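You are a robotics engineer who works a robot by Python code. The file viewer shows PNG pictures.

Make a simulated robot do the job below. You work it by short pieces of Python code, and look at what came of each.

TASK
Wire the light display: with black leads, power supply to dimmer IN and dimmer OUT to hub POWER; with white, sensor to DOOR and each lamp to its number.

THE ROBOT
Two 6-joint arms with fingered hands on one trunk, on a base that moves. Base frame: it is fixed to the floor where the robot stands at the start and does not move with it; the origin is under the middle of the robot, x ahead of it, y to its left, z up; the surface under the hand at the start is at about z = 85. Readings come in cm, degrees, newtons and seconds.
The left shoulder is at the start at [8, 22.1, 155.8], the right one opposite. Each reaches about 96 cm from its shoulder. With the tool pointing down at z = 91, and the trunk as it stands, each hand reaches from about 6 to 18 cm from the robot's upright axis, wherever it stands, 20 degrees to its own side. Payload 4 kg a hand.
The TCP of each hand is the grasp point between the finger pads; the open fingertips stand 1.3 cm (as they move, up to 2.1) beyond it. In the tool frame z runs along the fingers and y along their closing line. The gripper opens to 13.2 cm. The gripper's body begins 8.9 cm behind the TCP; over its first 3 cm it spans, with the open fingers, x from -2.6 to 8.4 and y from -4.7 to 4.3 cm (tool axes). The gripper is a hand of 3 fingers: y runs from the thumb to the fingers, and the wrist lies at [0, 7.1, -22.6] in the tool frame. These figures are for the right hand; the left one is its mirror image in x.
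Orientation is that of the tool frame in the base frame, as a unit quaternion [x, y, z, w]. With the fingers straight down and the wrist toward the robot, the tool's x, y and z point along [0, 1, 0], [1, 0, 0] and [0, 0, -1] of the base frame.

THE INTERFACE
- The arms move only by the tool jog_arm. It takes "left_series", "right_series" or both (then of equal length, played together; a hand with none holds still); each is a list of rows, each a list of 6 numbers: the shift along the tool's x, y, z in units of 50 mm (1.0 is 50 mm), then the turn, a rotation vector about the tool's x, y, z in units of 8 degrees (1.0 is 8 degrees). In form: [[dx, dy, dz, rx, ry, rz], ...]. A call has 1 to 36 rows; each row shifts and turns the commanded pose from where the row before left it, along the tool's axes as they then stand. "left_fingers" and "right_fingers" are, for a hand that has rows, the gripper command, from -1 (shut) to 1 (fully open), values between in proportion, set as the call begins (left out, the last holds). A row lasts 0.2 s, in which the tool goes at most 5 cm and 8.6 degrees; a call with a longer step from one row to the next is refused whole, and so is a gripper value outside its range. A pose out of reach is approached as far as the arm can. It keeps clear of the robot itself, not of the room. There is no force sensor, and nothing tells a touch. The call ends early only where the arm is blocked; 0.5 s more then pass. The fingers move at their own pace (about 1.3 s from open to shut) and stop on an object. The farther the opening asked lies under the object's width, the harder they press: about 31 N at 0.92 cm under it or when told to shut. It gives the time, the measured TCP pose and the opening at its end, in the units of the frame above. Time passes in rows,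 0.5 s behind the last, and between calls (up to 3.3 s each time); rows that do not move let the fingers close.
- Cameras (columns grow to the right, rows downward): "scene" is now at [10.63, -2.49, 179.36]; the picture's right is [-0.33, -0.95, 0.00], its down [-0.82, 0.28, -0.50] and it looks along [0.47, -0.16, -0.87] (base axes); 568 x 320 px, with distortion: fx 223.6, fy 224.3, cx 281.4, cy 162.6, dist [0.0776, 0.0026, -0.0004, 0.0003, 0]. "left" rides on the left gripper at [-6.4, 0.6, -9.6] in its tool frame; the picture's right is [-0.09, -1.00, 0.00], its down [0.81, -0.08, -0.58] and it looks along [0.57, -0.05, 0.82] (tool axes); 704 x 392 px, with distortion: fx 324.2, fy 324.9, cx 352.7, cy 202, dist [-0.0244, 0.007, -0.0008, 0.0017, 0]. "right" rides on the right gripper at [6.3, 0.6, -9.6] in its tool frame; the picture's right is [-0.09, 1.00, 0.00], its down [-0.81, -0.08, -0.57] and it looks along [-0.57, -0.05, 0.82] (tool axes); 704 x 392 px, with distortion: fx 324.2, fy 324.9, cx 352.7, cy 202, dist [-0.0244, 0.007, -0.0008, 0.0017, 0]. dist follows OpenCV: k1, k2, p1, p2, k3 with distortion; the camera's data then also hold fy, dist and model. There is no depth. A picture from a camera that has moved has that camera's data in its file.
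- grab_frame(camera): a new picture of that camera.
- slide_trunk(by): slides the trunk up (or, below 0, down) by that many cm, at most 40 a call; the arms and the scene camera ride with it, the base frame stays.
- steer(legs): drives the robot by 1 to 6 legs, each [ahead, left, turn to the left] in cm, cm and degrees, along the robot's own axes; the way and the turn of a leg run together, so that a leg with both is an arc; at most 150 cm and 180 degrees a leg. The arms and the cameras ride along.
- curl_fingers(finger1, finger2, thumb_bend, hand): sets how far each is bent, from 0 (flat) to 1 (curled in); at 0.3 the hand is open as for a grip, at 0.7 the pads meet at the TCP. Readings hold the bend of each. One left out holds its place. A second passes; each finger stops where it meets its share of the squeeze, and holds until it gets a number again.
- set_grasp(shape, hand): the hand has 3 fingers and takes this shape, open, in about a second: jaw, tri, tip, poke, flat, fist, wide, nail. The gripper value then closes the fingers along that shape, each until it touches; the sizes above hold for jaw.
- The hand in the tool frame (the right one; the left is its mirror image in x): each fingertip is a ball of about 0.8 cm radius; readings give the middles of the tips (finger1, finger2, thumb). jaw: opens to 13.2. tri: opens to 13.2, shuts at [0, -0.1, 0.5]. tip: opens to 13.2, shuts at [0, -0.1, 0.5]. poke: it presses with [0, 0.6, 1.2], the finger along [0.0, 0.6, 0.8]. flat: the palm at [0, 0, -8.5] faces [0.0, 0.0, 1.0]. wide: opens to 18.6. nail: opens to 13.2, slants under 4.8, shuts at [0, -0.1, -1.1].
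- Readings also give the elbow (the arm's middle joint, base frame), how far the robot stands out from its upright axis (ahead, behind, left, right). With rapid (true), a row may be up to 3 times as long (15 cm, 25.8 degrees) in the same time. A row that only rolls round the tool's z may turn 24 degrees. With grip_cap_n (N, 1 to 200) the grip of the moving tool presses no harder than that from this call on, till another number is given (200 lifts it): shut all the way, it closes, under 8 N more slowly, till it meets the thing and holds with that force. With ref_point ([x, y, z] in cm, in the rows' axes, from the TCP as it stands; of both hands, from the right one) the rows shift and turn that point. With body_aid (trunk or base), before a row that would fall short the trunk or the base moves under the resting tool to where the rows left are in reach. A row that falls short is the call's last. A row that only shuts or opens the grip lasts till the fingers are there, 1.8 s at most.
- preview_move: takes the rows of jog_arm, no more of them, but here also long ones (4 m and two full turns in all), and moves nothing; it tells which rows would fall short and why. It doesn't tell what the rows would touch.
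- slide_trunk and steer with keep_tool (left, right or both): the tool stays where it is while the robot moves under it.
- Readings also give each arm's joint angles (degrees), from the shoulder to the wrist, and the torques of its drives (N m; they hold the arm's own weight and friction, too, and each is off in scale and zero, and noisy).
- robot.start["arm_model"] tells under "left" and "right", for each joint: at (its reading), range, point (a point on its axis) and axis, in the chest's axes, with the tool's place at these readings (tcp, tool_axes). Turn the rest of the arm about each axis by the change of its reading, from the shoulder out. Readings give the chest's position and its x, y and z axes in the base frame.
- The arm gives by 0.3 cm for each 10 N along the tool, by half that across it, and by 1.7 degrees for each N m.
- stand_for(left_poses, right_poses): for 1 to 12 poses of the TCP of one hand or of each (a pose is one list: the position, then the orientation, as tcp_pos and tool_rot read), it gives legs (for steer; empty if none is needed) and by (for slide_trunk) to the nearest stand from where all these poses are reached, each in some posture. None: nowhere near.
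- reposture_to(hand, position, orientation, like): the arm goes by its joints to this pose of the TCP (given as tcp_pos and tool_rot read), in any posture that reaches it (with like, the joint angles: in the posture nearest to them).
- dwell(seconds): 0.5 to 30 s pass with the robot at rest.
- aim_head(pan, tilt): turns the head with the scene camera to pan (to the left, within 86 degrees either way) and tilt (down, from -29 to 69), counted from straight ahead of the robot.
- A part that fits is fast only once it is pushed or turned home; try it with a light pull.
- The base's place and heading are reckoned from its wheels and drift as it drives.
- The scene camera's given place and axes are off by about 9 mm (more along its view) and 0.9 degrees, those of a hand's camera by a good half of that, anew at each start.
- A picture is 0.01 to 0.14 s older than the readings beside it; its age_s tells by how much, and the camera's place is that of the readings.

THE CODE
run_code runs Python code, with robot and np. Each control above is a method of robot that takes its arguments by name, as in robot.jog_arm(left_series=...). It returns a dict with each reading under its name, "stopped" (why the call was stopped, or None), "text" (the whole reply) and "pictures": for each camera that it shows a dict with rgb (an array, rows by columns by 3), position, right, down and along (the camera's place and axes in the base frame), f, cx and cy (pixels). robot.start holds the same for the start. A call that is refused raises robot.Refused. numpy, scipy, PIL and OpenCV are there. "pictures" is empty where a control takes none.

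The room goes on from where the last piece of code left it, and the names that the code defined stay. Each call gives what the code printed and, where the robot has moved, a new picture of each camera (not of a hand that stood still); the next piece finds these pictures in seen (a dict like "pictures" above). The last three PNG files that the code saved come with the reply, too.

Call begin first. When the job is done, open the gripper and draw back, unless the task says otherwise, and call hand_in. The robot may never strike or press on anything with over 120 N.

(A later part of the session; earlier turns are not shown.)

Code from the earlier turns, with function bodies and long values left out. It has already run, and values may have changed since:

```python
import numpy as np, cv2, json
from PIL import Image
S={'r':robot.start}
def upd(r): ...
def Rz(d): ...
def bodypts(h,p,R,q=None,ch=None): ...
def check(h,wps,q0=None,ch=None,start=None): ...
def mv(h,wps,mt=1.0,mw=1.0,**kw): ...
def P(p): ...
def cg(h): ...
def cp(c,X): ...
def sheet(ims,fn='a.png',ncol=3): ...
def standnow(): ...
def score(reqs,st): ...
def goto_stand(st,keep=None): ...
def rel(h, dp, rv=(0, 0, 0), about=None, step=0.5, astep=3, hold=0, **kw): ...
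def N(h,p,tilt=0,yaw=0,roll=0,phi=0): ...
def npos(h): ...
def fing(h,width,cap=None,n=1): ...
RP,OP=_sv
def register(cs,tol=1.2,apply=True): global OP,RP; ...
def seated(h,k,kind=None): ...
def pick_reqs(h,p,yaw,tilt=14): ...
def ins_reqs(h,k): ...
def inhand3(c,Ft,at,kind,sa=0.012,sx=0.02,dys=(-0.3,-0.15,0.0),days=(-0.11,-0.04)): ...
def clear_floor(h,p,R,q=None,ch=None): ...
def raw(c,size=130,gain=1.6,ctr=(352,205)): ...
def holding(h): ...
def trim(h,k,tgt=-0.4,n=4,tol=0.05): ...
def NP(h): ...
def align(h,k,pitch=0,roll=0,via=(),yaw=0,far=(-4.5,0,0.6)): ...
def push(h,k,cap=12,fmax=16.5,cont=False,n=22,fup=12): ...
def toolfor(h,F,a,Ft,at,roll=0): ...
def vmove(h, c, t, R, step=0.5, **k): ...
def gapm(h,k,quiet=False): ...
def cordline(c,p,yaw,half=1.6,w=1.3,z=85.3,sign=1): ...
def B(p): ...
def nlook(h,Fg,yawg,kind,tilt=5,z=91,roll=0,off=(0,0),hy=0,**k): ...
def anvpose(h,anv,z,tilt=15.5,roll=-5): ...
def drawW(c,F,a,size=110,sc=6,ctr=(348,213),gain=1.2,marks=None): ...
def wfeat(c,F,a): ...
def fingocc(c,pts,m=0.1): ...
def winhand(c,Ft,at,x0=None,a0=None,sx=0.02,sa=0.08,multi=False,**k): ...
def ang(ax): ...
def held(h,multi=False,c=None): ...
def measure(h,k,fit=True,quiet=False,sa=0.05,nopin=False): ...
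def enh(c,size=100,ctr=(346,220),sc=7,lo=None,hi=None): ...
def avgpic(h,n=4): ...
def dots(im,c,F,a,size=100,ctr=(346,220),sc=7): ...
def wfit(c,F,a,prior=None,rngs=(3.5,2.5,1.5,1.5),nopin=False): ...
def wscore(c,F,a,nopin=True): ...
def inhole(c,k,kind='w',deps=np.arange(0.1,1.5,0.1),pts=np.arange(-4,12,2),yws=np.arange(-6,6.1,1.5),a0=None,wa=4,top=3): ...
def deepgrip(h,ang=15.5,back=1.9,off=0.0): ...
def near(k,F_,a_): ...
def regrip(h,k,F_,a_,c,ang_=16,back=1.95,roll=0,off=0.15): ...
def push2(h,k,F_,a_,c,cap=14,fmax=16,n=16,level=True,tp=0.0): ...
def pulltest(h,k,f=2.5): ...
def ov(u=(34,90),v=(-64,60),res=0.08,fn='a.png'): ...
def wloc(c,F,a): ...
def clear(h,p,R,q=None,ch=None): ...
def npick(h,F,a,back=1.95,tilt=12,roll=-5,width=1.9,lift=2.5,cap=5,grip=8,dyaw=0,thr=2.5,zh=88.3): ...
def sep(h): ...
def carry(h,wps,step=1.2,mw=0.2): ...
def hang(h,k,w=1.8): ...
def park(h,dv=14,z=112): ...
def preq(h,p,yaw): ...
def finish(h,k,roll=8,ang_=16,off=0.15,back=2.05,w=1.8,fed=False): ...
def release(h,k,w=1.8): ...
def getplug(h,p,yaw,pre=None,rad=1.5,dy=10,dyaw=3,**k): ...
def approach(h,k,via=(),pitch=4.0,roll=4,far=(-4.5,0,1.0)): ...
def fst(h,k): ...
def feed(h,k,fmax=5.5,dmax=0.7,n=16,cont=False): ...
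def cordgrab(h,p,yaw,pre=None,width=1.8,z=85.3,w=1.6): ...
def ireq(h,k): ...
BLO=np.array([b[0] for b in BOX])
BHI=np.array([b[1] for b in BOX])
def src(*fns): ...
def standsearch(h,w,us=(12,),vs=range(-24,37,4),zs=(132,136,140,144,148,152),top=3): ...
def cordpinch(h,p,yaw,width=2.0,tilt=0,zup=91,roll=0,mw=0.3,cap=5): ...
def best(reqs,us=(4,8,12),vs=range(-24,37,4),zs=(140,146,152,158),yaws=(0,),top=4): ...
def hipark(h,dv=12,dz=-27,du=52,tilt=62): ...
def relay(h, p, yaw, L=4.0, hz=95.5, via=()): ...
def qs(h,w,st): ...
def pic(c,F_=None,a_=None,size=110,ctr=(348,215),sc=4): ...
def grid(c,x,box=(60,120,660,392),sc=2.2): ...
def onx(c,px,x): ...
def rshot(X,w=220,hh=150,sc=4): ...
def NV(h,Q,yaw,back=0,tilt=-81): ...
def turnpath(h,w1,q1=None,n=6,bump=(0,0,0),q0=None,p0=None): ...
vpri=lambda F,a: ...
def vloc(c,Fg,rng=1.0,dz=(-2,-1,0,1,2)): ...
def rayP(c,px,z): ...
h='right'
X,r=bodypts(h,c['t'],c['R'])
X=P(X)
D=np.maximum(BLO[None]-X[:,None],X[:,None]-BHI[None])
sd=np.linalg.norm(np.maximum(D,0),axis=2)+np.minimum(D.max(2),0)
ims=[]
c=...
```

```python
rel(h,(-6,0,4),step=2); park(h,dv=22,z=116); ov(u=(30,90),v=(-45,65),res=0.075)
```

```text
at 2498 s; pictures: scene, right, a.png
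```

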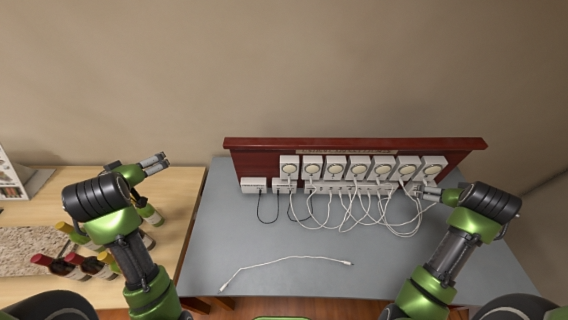

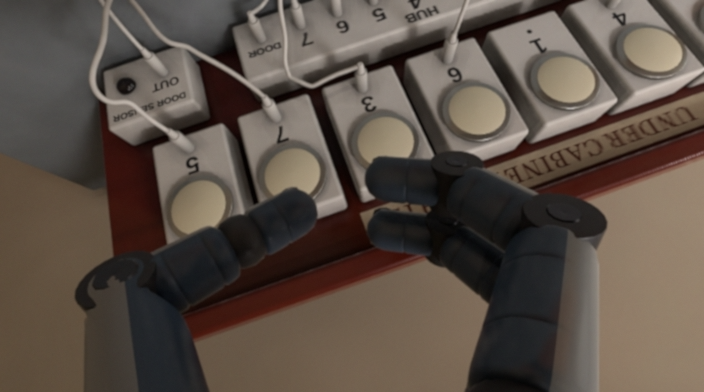

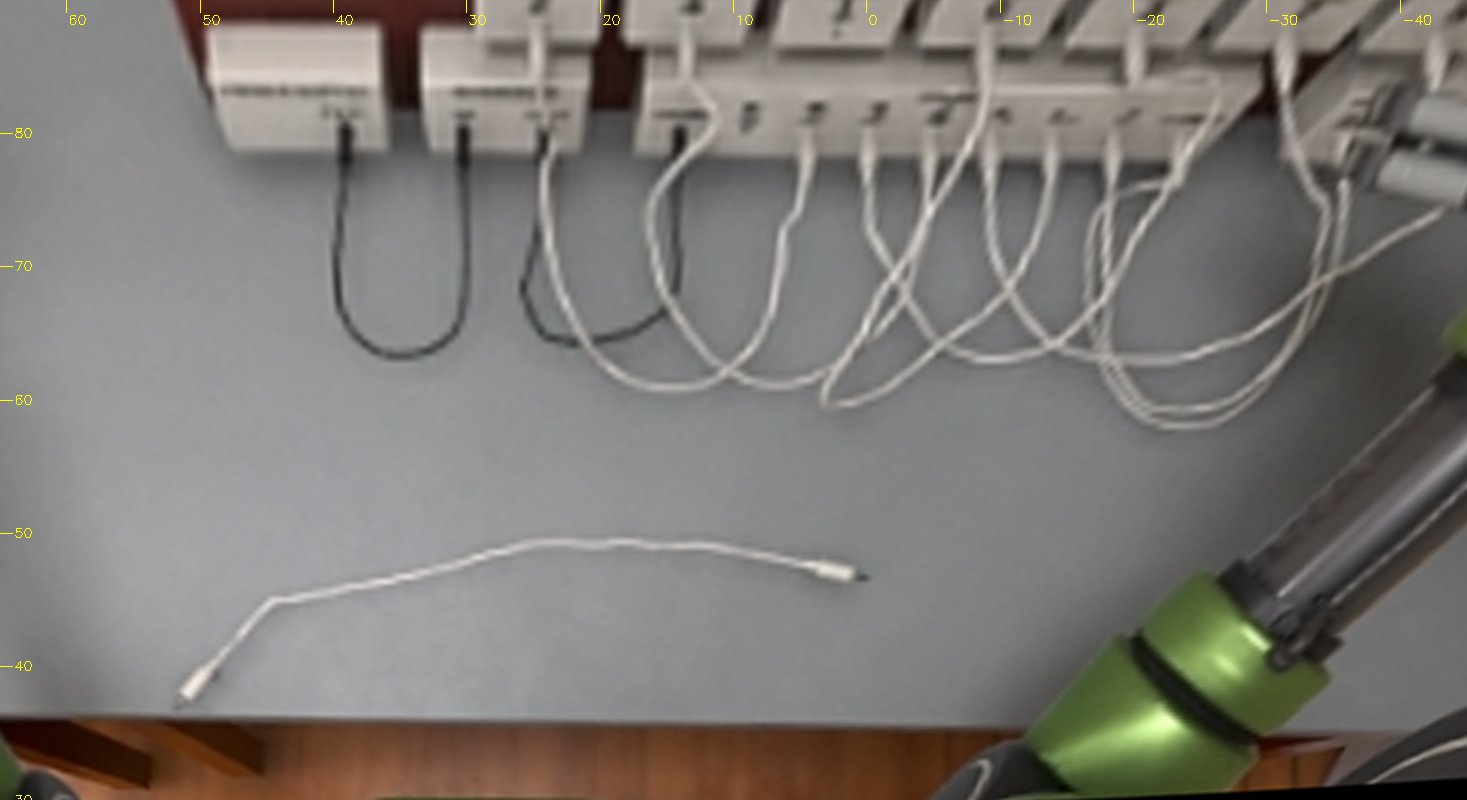

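```python
print(standnow())
for st in [(11,28,157,0),(11,28,150,0),(11,20,150,0),(8,28,150,0)]:
    print(st,round(score([('left',N('left',(48.7,10,86),2,-100)),('left',N('left',(48.7,-5,94),2,-100)),('left',N('left',(48,-3,87),2,-100))],st)))
for p_,y_ in [((43.5,37),125),((45,35),105),((47,33),80),((48,33),45)]:
    print(p_,y_,best(preq('right',p_,y_)+ireq('right','H1'),us=(4,8,11),vs=range(16,37,4),zs=(140,146,152,157),top=3))
```

```text
[ 11.16  28.47 156.83   0.05]
(11, 28, 157, 0) -50
(11, 28, 150, 0) 19
(11, 20, 150, 0) 44
(8, 28, 150, 0) 12
(43.5, 37) 125 [(21, (11, 20, 152, 0)), (18, (11, 20, 146, 0)), (18, (8, 16, 146, 0))]
(45, 35) 105 [(30, (11, 32, 152, 0)), (30, (11, 28, 152, 0)), (27, (11, 24, 152, 0))]
(47, 33) 80 [(36, (11, 36, 152, 0)), (33, (11, 32, 152, 0)), (31, (8, 36, 146, 0))]
(48, 33) 45 [(29, (11, 36, 152, 0)), (25, (11, 32, 152, 0)), (25, (4, 36, 146, 0))]
at 2498 s; pictures: none, as the robot has not moved
```

```python
goto_stand((11,20,151,0)); register([cg('right')],tol=1.5)
h='left'
pre=[N(h,(56,35,112),25,-40),N(h,(50,16,102),8,-85)]
print(check(h,pre+[N(h,(48.6,10,92),3,-100)]))
q,yw=cordgrab(h,(48.6,10),-100,pre=pre,width=1.6); fing(h,0,cap=10); print(sep(h))
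Image.fromarray(np.hstack([S['pre']['rgb'],cg(h)['rgb']])).save('a.png')
```

```text
stand [ 10.89  20.14 151.12   0.07] [53.2, 29.0, 44.1, 54.6]
register n [21] d [-0.06  0.03 -0.08 -0.08] rms 0.17
{'margin': 3.6, 'jump': 5.7, 'err': 0.0, 'minq6': 65, 'table': 6.04, 'wall': 18.63, 'q': array([ -51.9,   -0.4,    0. ,   96.2,  -26. ,  -64.9, -132.5])}
cord at [48.97  9.93 85.3 ] yaw -101.6 res 0.02 contrast 46
touch 5 [49.04  9.83 85.93] 3.0
0.0 [[-1.22, 0.48, -0.95], [1.2, 0.52, -1.04], [0.02, -0.89, -1.14]]
1.3
at 2515 s; pictures: scene, right, left, a.png
```

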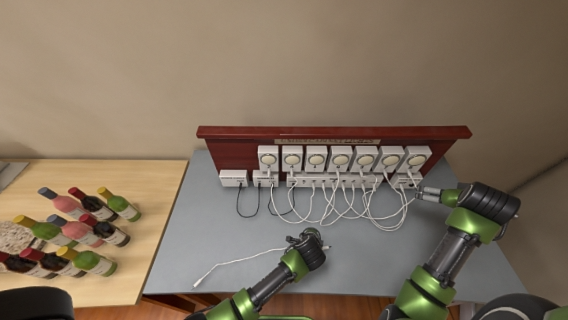

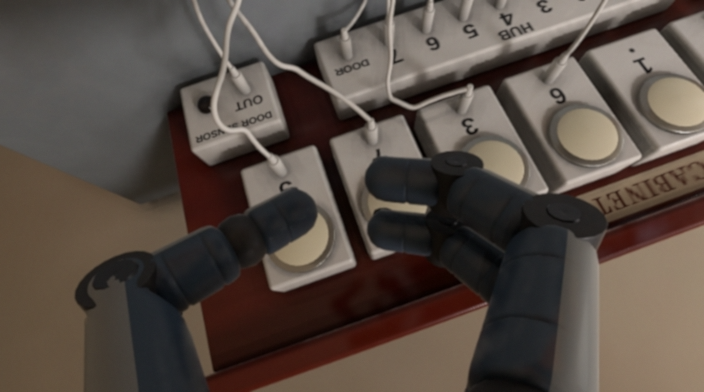

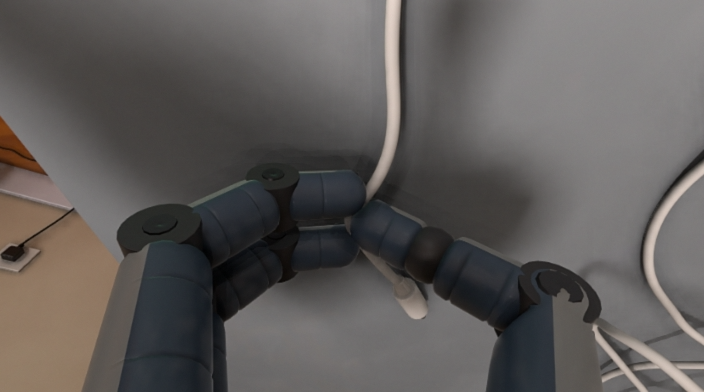

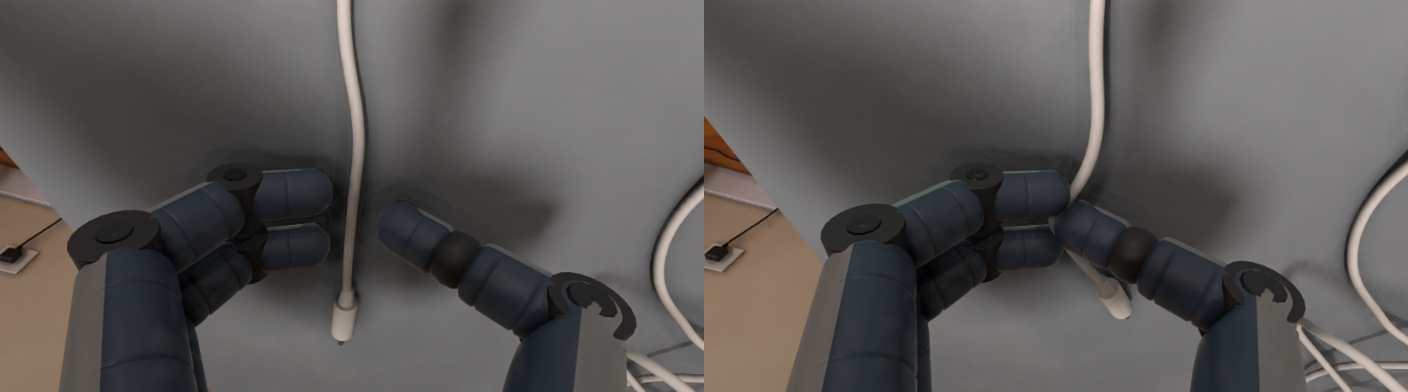

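```python
mv(h,[N(h,(49.3,8,91),2,-100),N(h,(50,4,94.5),2,-100),N(h,(50.3,-6,94.5),2,-100)],step=1.0,astep=3); upd(robot.dwell(seconds=2)); print(sep(h),npos(h))
ov(u=(30,90),v=(-45,65),res=0.075)
```

```text
left pinch at [50.45 -5.5  92.79] err [ 0.06 -0.03 -0.12] ang 0.3 q [-62, 22, 0, 71, -32, -68, -122]
1.295 [50.35 -6.02 94.41]
at 2522 s; pictures: scene, left, a.png
```

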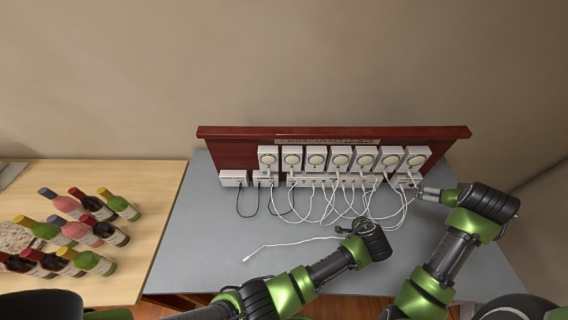

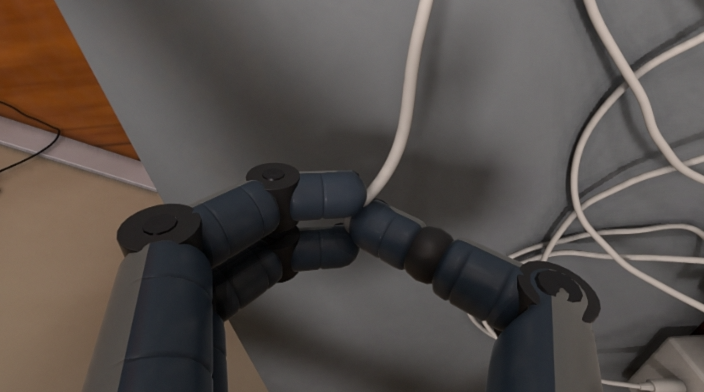

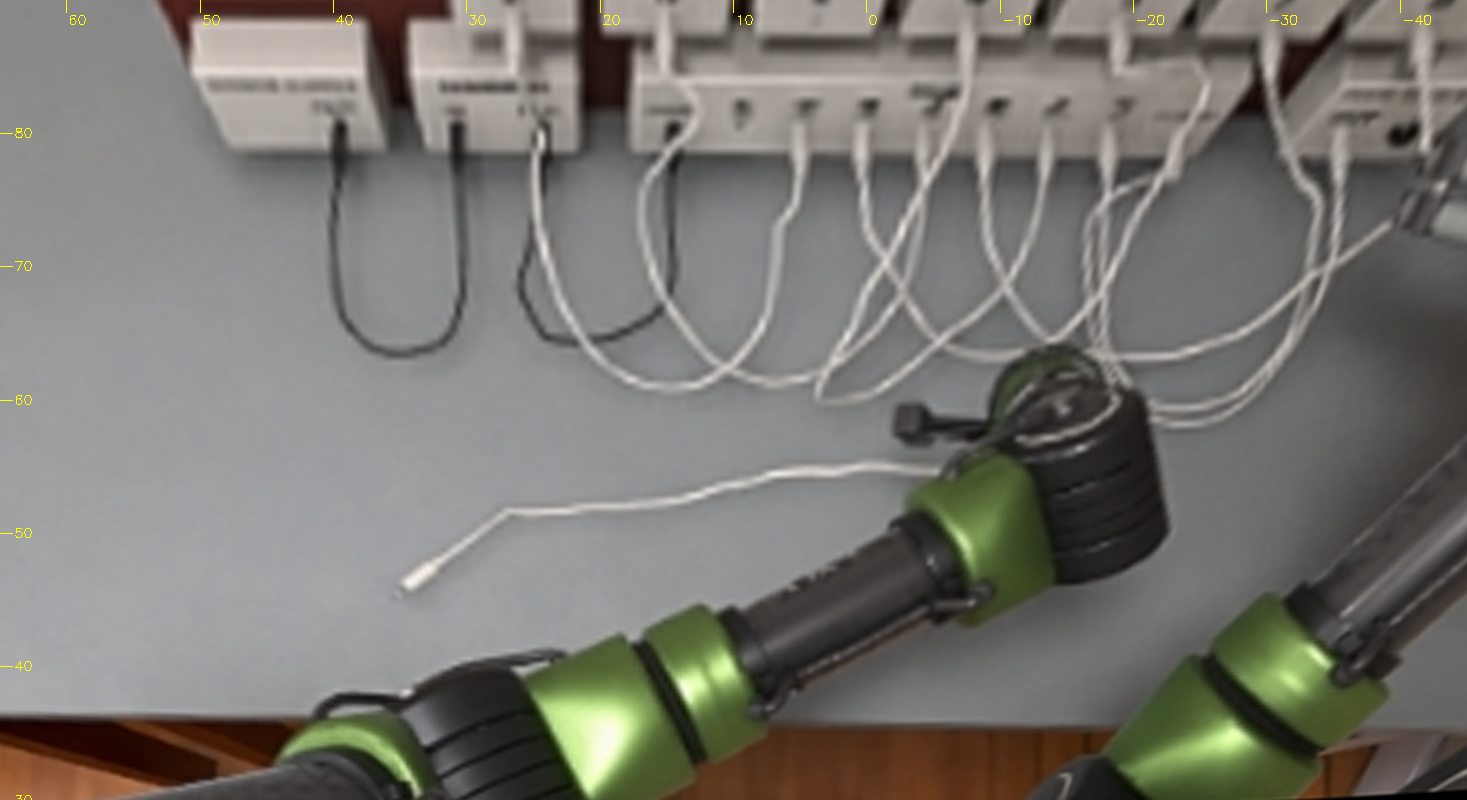

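```python
d=Rz(-60)[:,0]; p0=np.array([50.3,-7.5,92.2]); ims=[]
mv(h,[N(h,p0+[0,0,2.3],2,-100),N(h,p0+[0,0,0.2],2,-100)],step=0.6,quiet=True); ims.append(cg(h)['rgb'])
for th in (25,50,70):
    t=np.radians(th); mv(h,[N(h,p0-d*5.2*np.sin(t)+[0,0,-5.2*(1-np.cos(t))-0.3],2,-100)],step=0.6,quiet=True)
ims.append(cg(h)['rgb'])
rel(h,(-0.1,0.1,86.7-npos(h)[2]),step=0.5); fing(h,0,cap=4); fing(h,1.6,n=3); ims.append(cg(h)['rgb']); rel(h,(0,0,6),step=0.8); upd(robot.dwell(seconds=1.0)); ims.append(cg(h)['rgb'])
Image.fromarray(np.vstack([np.hstack(ims[:2]),np.hstack(ims[2:])])).save('b.png')
mv(h,[N(h,(50,10,103),8,-90),N(h,(56,35,112),25,-40)],quiet=True); hipark('left',dv=16)
ov(u=(30,90),v=(-45,65),res=0.075)
```

```text
at 2542 s; pictures: scene, left, b.png, a.png
```

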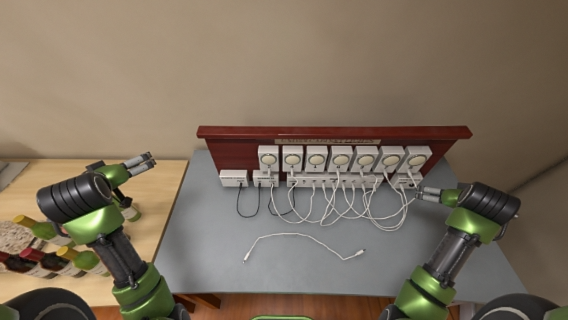

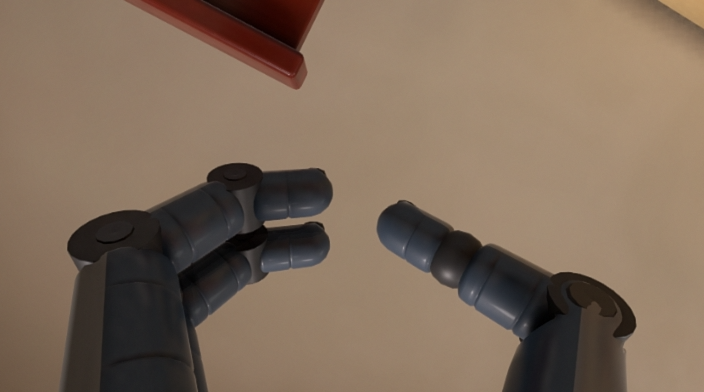

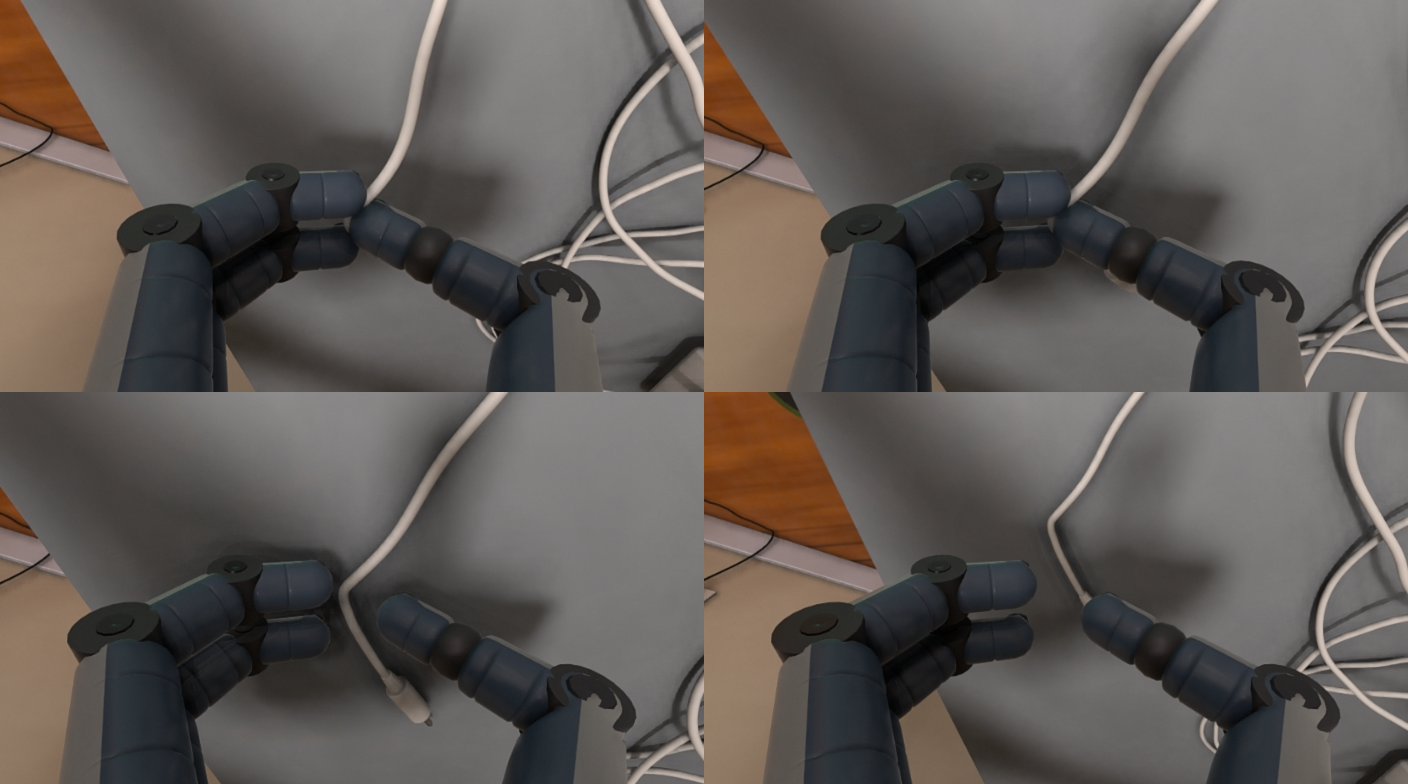

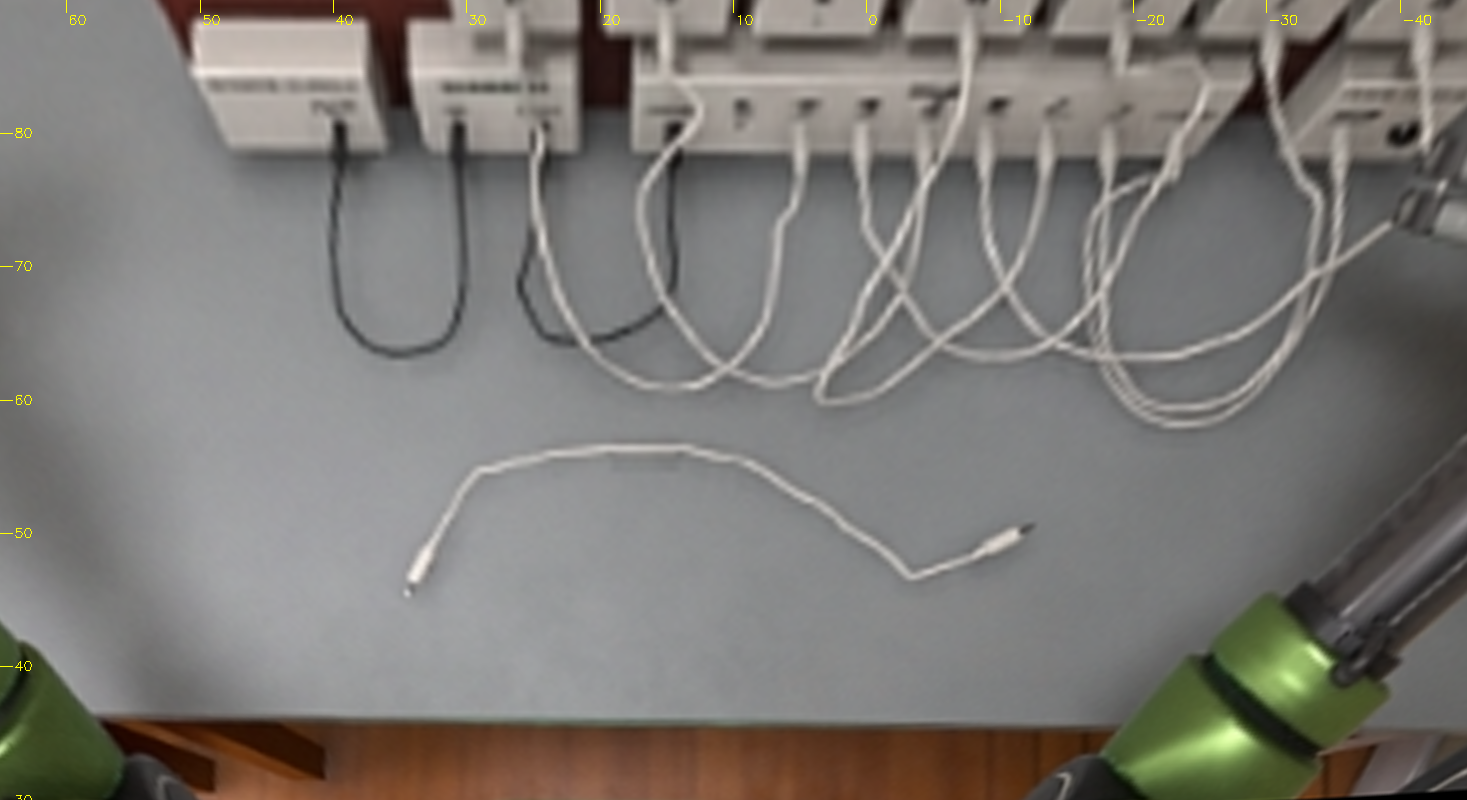

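```python
print('a',best(preq('right',(47.9,33.3),155)+ireq('right','H1'),us=(4,8,11),vs=range(8,37,4),zs=(140,146,152,157),top=4))
print('a pick only',best(preq('right',(47.9,33.3),155),us=(4,8,11),vs=range(0,37,4),zs=(140,146,152,157),top=4))
print('b',best(preq('left',(49.2,-9.6),-68)+ireq('left','H1'),us=(4,8,11),vs=range(-24,13,4),zs=(140,146,152,157),top=4))
print('c',best(preq('right',(49.2,-9.6),-62)+ireq('right','H1'),us=(4,8,11),vs=range(16,37,4),zs=(140,146,152,157),top=4))
print([ (j['range']) for j in robot.start['arm_model']['right']['joints']] if 'joints' in robot.start['arm_model']['right'] else robot.start['arm_model']['right'].keys())
```

```text
a [(-18, (11, 8, 140, 0)), (-21, (11, 12, 140, 0)), (-21, (11, 8, 146, 0)), (-22, (8, 8, 140, 0))]
a pick only [(-15, (11, 0, 140, 0)), (-16, (11, 4, 140, 0)), (-18, (11, 8, 140, 0)), (-18, (11, 0, 146, 0))]
b [(36, (11, -16, 152, 0)), (36, (11, -20, 152, 0)), (35, (11, -24, 152, 0)), (34, (11, -12, 152, 0))]
c [(13, (11, 36, 157, 0)), (10, (11, 32, 157, 0)), (6, (11, 36, 152, 0)), (6, (11, 28, 157, 0))]
dict_keys(['at', 'range', 'point', 'axis', 'slides', 'tcp', 'tool_axes'])
at 2542 s; pictures: none, as the robot has not moved
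```

```python
L='left'
rl=[(L,N(L,(53,30.3,86),2,-31)),(L,N(L,(53,30.3,94),2,-31)),(L,N(L,(51,32,94),2,-100)),(L,N(L,(48.5,28,87),2,-100))]
print('relay',best(rl,us=(4,8,11),vs=range(16,37,4),zs=(146,152,157),top=4))
for st in [(11,20,151,0),(11,28,152,0),(11,32,152,0),(11,28,148,0)]:
    print(st,round(score(rl,st)),[round(score(preq('right',(52,34),y)+ireq('right','H1'),st)) for y in (45,60,80,100)])
```

```text
relay [(22, (8, 32, 157, 0)), (21, (11, 28, 157, 0)), (21, (8, 36, 157, 0)), (20, (4, 32, 157, 0))]
(11, 20, 151, 0) 1 [23, 23, 23, 23]
(11, 28, 152, 0) 15 [26, 30, 30, 30]
(11, 32, 152, 0) 13 [28, 33, 33, 26]
(11, 28, 148, 0) 10 [21, 25, 25, 25]
at 2542 s; pictures: none, as the robot has not moved
```

```python
hipark('left',dv=10)
goto_stand((11,28,156,0)); register([cg('right')],tol=1.5)
h='left'
pre=[N(h,(56,42,112),20,-25)]
print(check(h,pre+[N(h,(53,30.3,92),3,-31)]))
mv(h,pre+[N(h,(53,30.3,92),3,-31)],fing=-1+2.3/6.6,grip_cap_n=30,quiet=True); c=cg(h)
q,yw=cordline(c,(52.4,30.8),-31,z=85.4,w=1.2,half=1.3)
im=c['rgb'].copy()
for s in np.linspace(-2,2,9):
    uv=cp(c,B(q+s*Rz(yw)[:,0])[None])[0]; cv2.circle(im,tuple(np.round(uv).astype(int)),1,(255,0,0),-1)
Image.fromarray(cv2.resize(im,None,fx=2,fy=2)).save('a.png')
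```

```text
stand [ 11.05  27.83 155.61   0.16] [52.7, 29.0, 41.9, 54.7]
register n [23] d [ 0.1  -0.08 -0.08  0.17] rms 0.10
{'margin': 2.7, 'jump': 6.9, 'err': 0.0, 'minq6': 91, 'table': 6.08, 'wall': 19.92, 'q': array([-40.6,   2.1,   0. ,  85.9, -39.7, -92.4, -79.5])}
cord at [52.62 31.16 85.4 ] yaw -29.2 res 0.03 contrast 54
at 2550 s; pictures: scene, right, left, a.png
```

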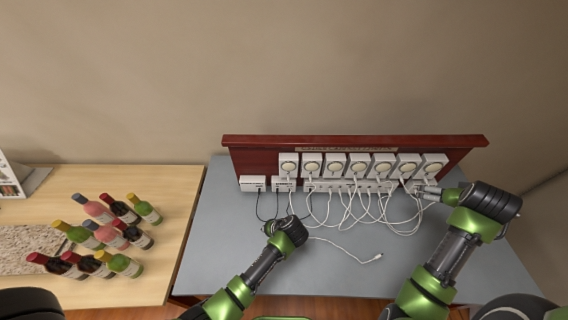

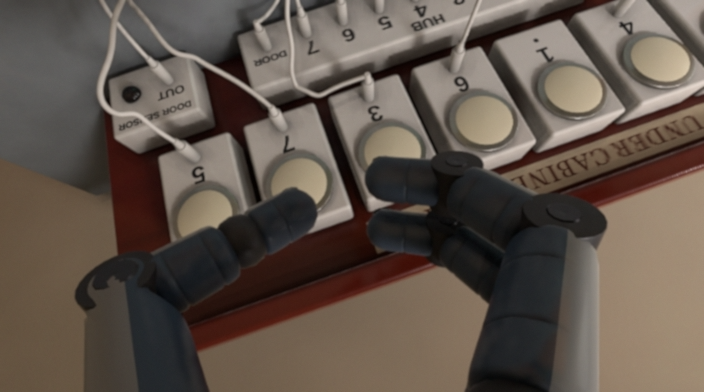

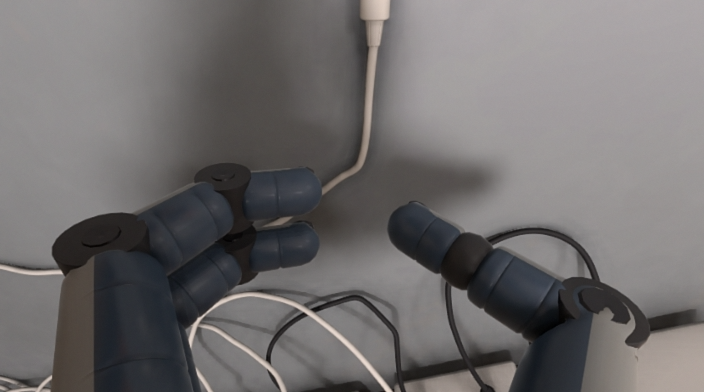

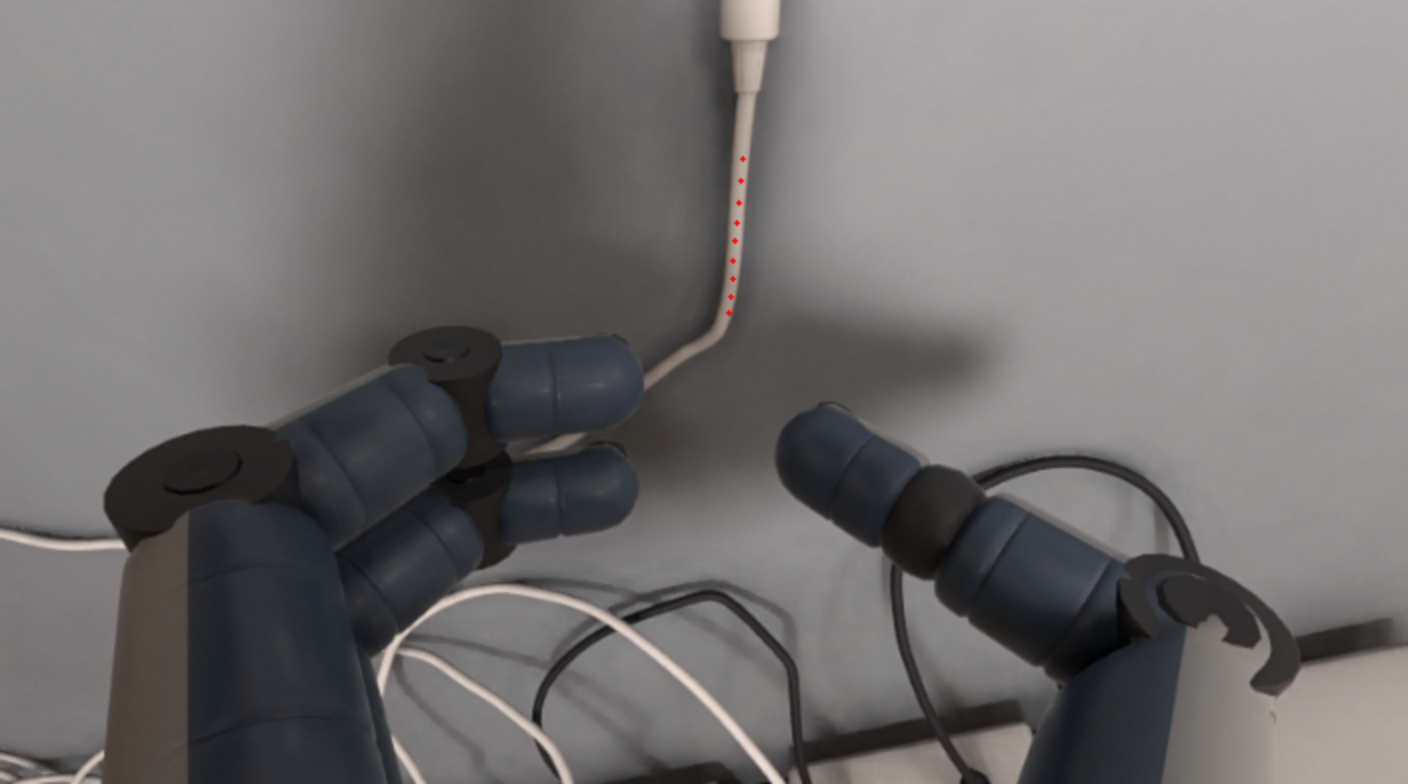

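```python
q2=q+0.7*Rz(yw)[:,0]
cordpinch(h,q2,yw,width=1.5,tilt=2,zup=90); fing(h,0,cap=8); print(sep(h)); ims=[cg(h)['rgb']]
mv(h,[N(h,(52.5,31,91),2,-31)],step=0.8,quiet=True); ims.append(cg(h)['rgb'])
Image.fromarray(np.hstack(ims)).save('a.png')
```

```text
touch 5 [53.24 30.72 85.89] 2.6
0.0 [[-1.21, 0.32, -0.93], [1.13, 0.43, -1.01], [0.0, -0.71, -1.21]]
1.005
at 2560 s; pictures: scene, left, a.png
```

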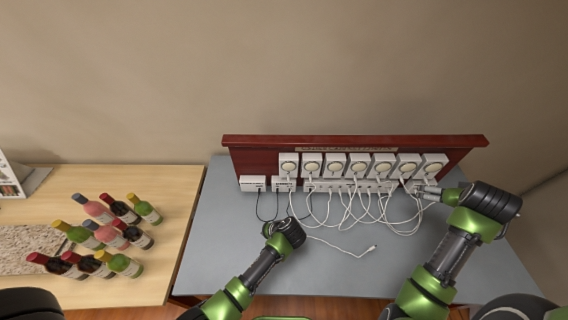

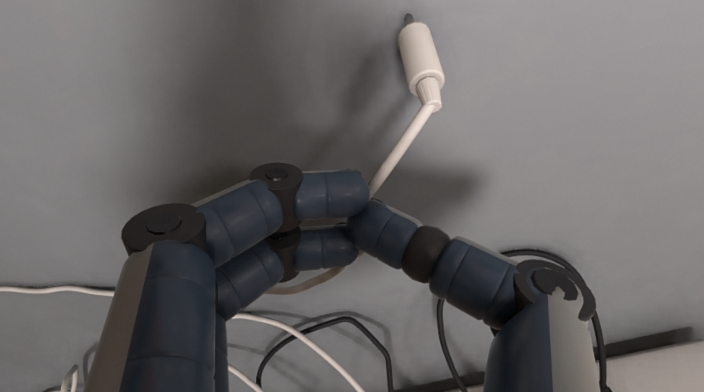

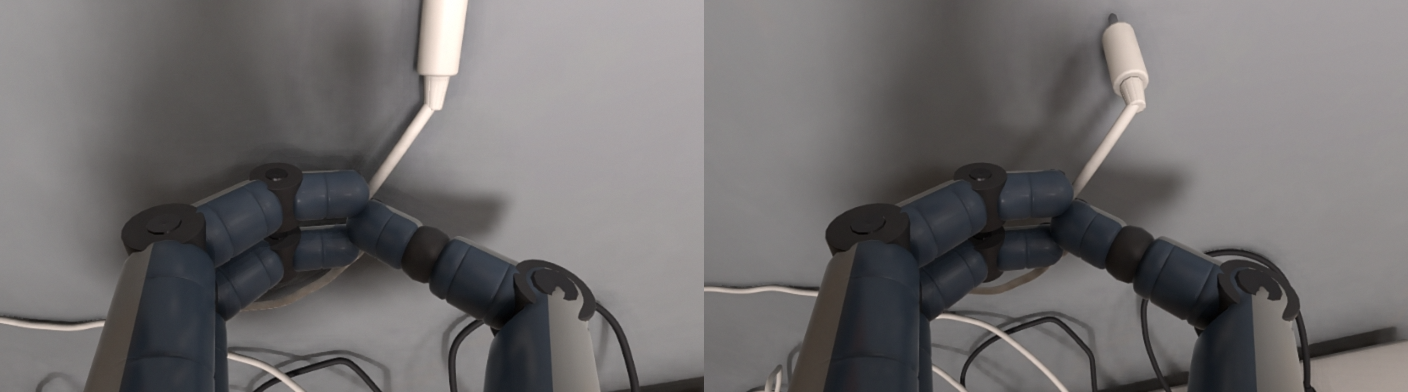

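```python
mv(h,[N(h,(52,32,94),2,-40),N(h,(51.5,34,94),2,-88)],step=1.0,astep=3,quiet=True); upd(robot.dwell(seconds=2)); c=cg(h); print(npos(h),sep(h))
ov(u=(30,90),v=(-45,65),res=0.075)
```

```text
[51.41 33.94 93.94] 1.005
at 2567 s; pictures: scene, left, a.png
```

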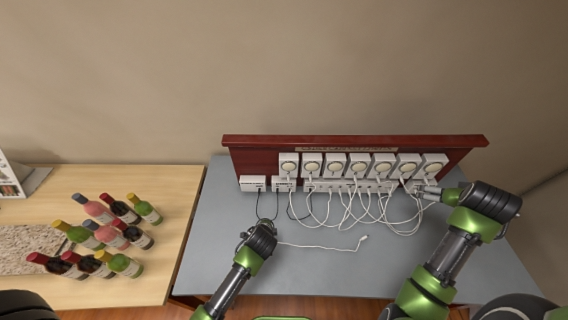

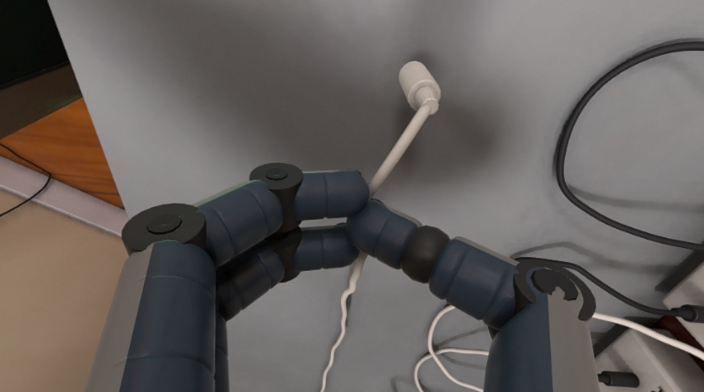

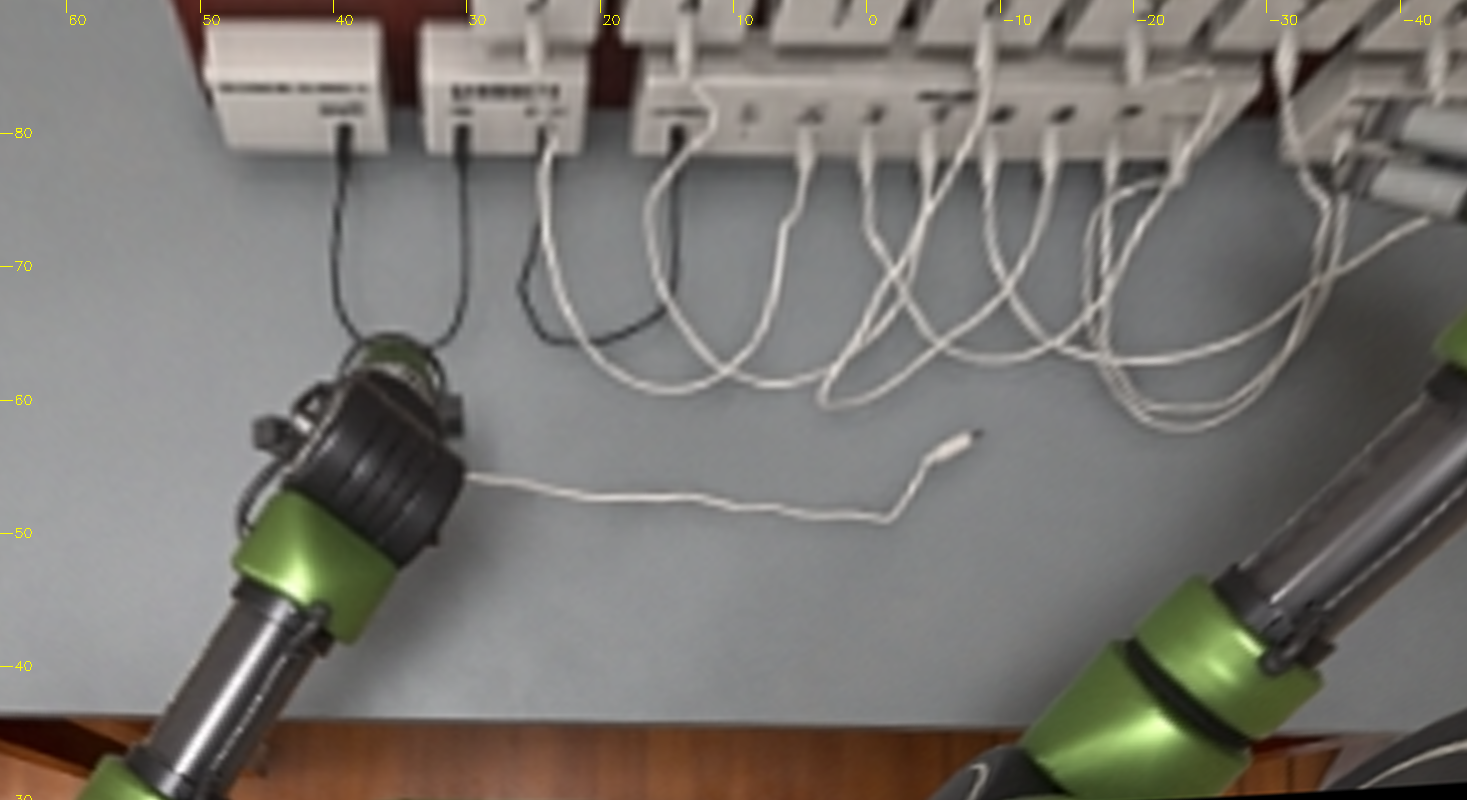

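```python
d=Rz(62)[:,0]; p0=np.array([50.5,33.5,91.3]); ims=[]
mv(h,[N(h,p0+[0,0,2.3],2,-94),N(h,p0+[0,0,0.2],2,-94)],step=0.6,quiet=True); ims.append(cg(h)['rgb'])
for th in (25,50,70):
    t=np.radians(th); mv(h,[N(h,p0-d*5.2*np.sin(t)+[0,0,-5.2*(1-np.cos(t))-0.3],2,-94)],step=0.6,quiet=True); ims.append(cg(h)['rgb'])
Image.fromarray(np.vstack([np.hstack(ims[:2]),np.hstack(ims[2:])])).save('b.png'); print(npos(h))
```

```text
[48.3  29.37 87.47]
at 2574 s; pictures: scene, left, b.png
```

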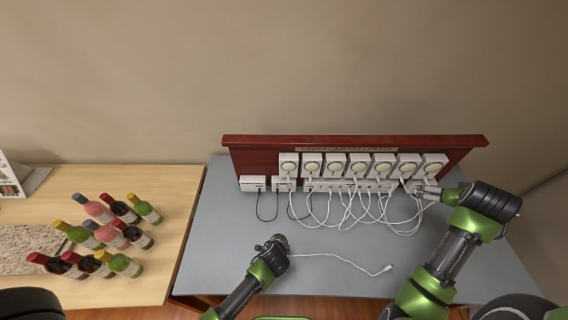

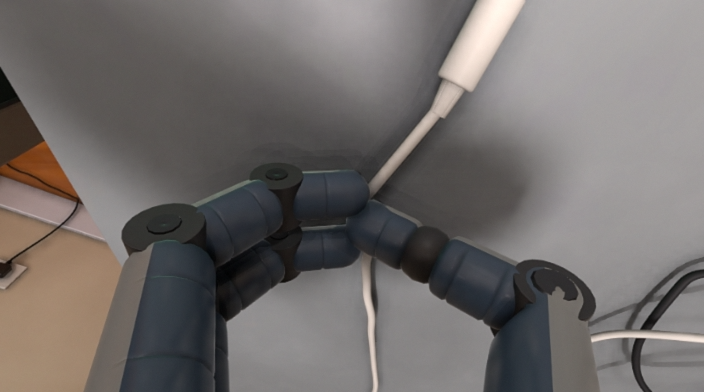

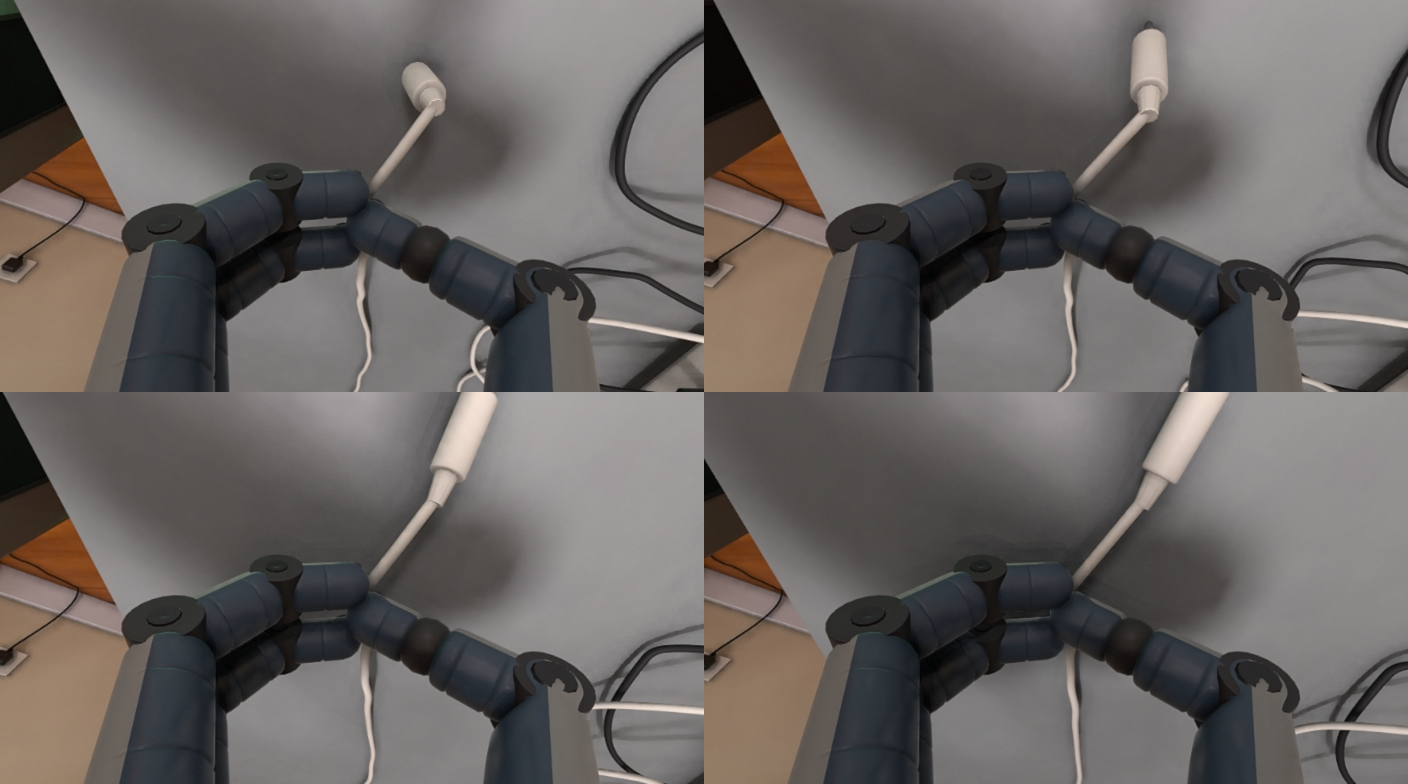

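```python
rel(h,(0,0,86.6-npos(h)[2]),step=0.5); fing(h,0,cap=4); fing(h,1.6,n=3); rel(h,(0,0,6),step=0.8)
mv(h,[N(h,(52,33,103),8,-70),N(h,(56,42,112),25,-25)],quiet=True); hipark('left',dv=12)
ov(u=(30,90),v=(-45,65),res=0.075)
```

```text
at 2584 s; pictures: scene, left, a.png
```

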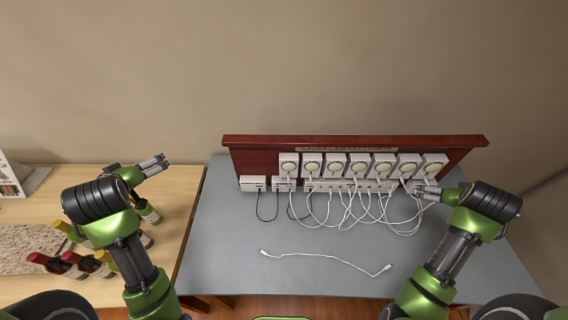

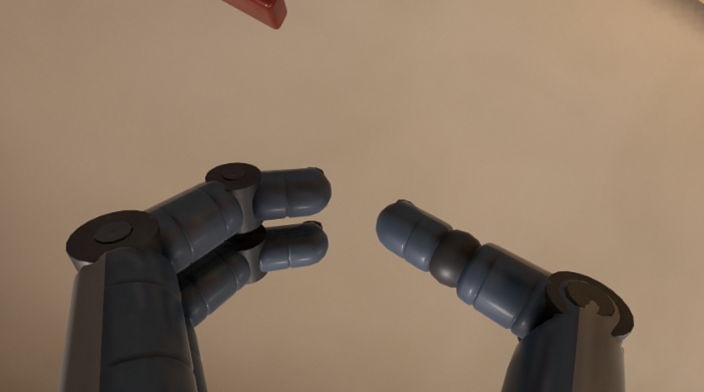

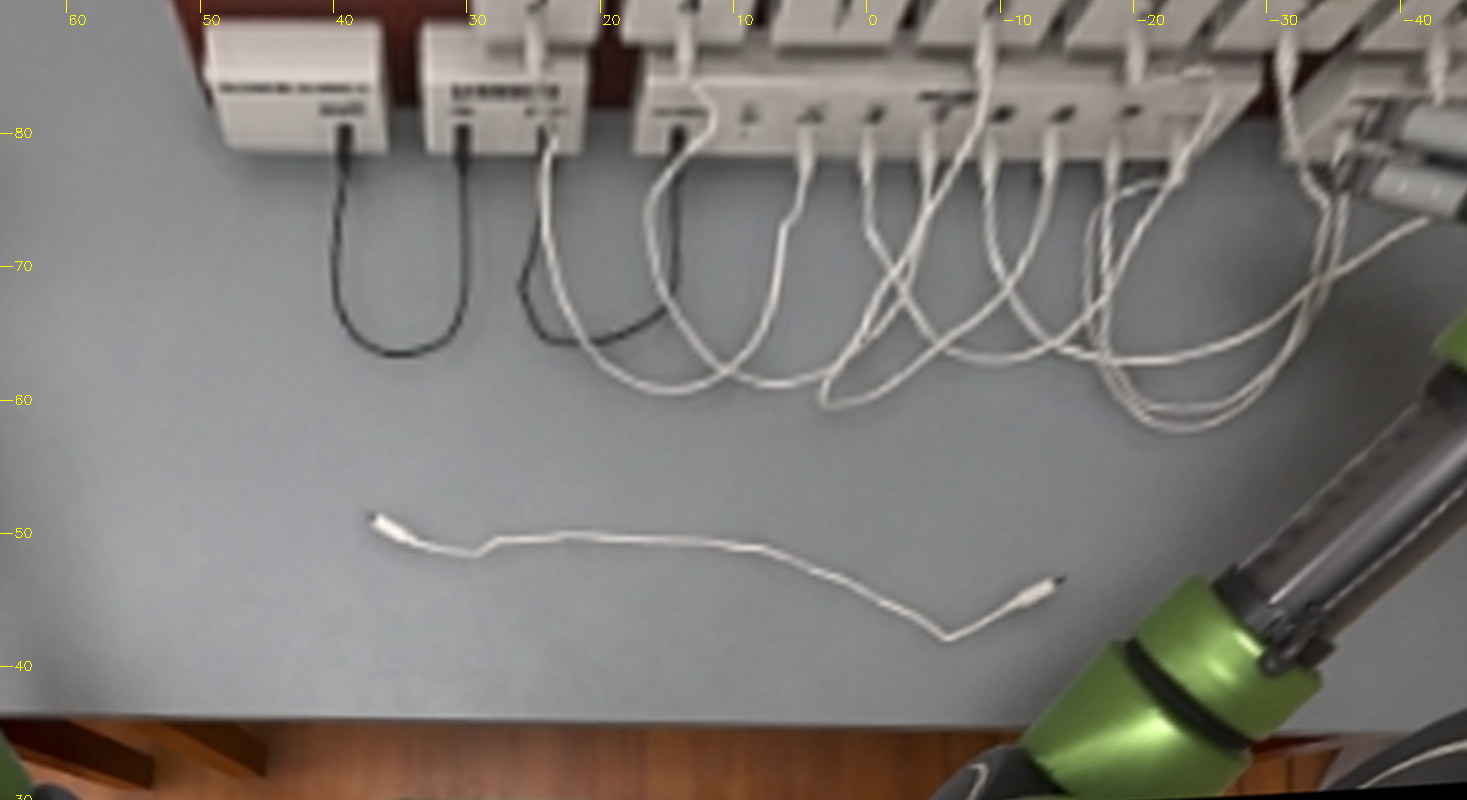

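```python
h='right'
print([(z,round(score(preq(h,(50,35),61)+ireq(h,'H1'),(11,28,z,0)))) for z in (146,149,152,155.6)])
goto_stand((11,28,152,0)); register([cg('right')],tol=1.5)
pre=[N(h,(52,5,108),20,20),N(h,(50,28,102),10,50)]
print(check(h,pre))
print(getplug(h,(51,36.7),58,pre=pre,back=1.95))
```

```text
[(146, 23), (149, 26), (152, 30), (155.6, 20)]
stand [ 11.07  28.15 152.15  -0.  ] [52.8, 29.0, 44.1, 54.5]
register n [25] d [-0.01  0.09 -0.06 -0.07] rms 0.12
{'margin': 11.4, 'jump': 6.8, 'err': 0.0, 'minq6': 84, 'table': 15.91, 'wall': 16.46, 'q': array([ -45.1,   -5.5,    0. ,  116.2,  -39.1,  -95.4, -100.5])}
fit inliers [(77, 103)] bias [0.42] 
located [50.86 36.92 85.67] yaw 60.6 score 0.23
touch 6 [49.94 35.19 85.97] 3.9
pre [-1.86 -0.19 -0.63] [-0.99 -0.06  0.12] lifted [-1.84 -0.2  -0.57] [-0.99 -0.09  0.14] [(50, 68)] [11, 13, 6, 1, 6, 7, 3, 2, 1] [[1.18, 0.98, -1.08], [-1.17, 1.02, -1.1], [-0.02, -1.1, -1.36]]
sep 2.10
True
at 2599 s; pictures: scene, right, left, a.png
```

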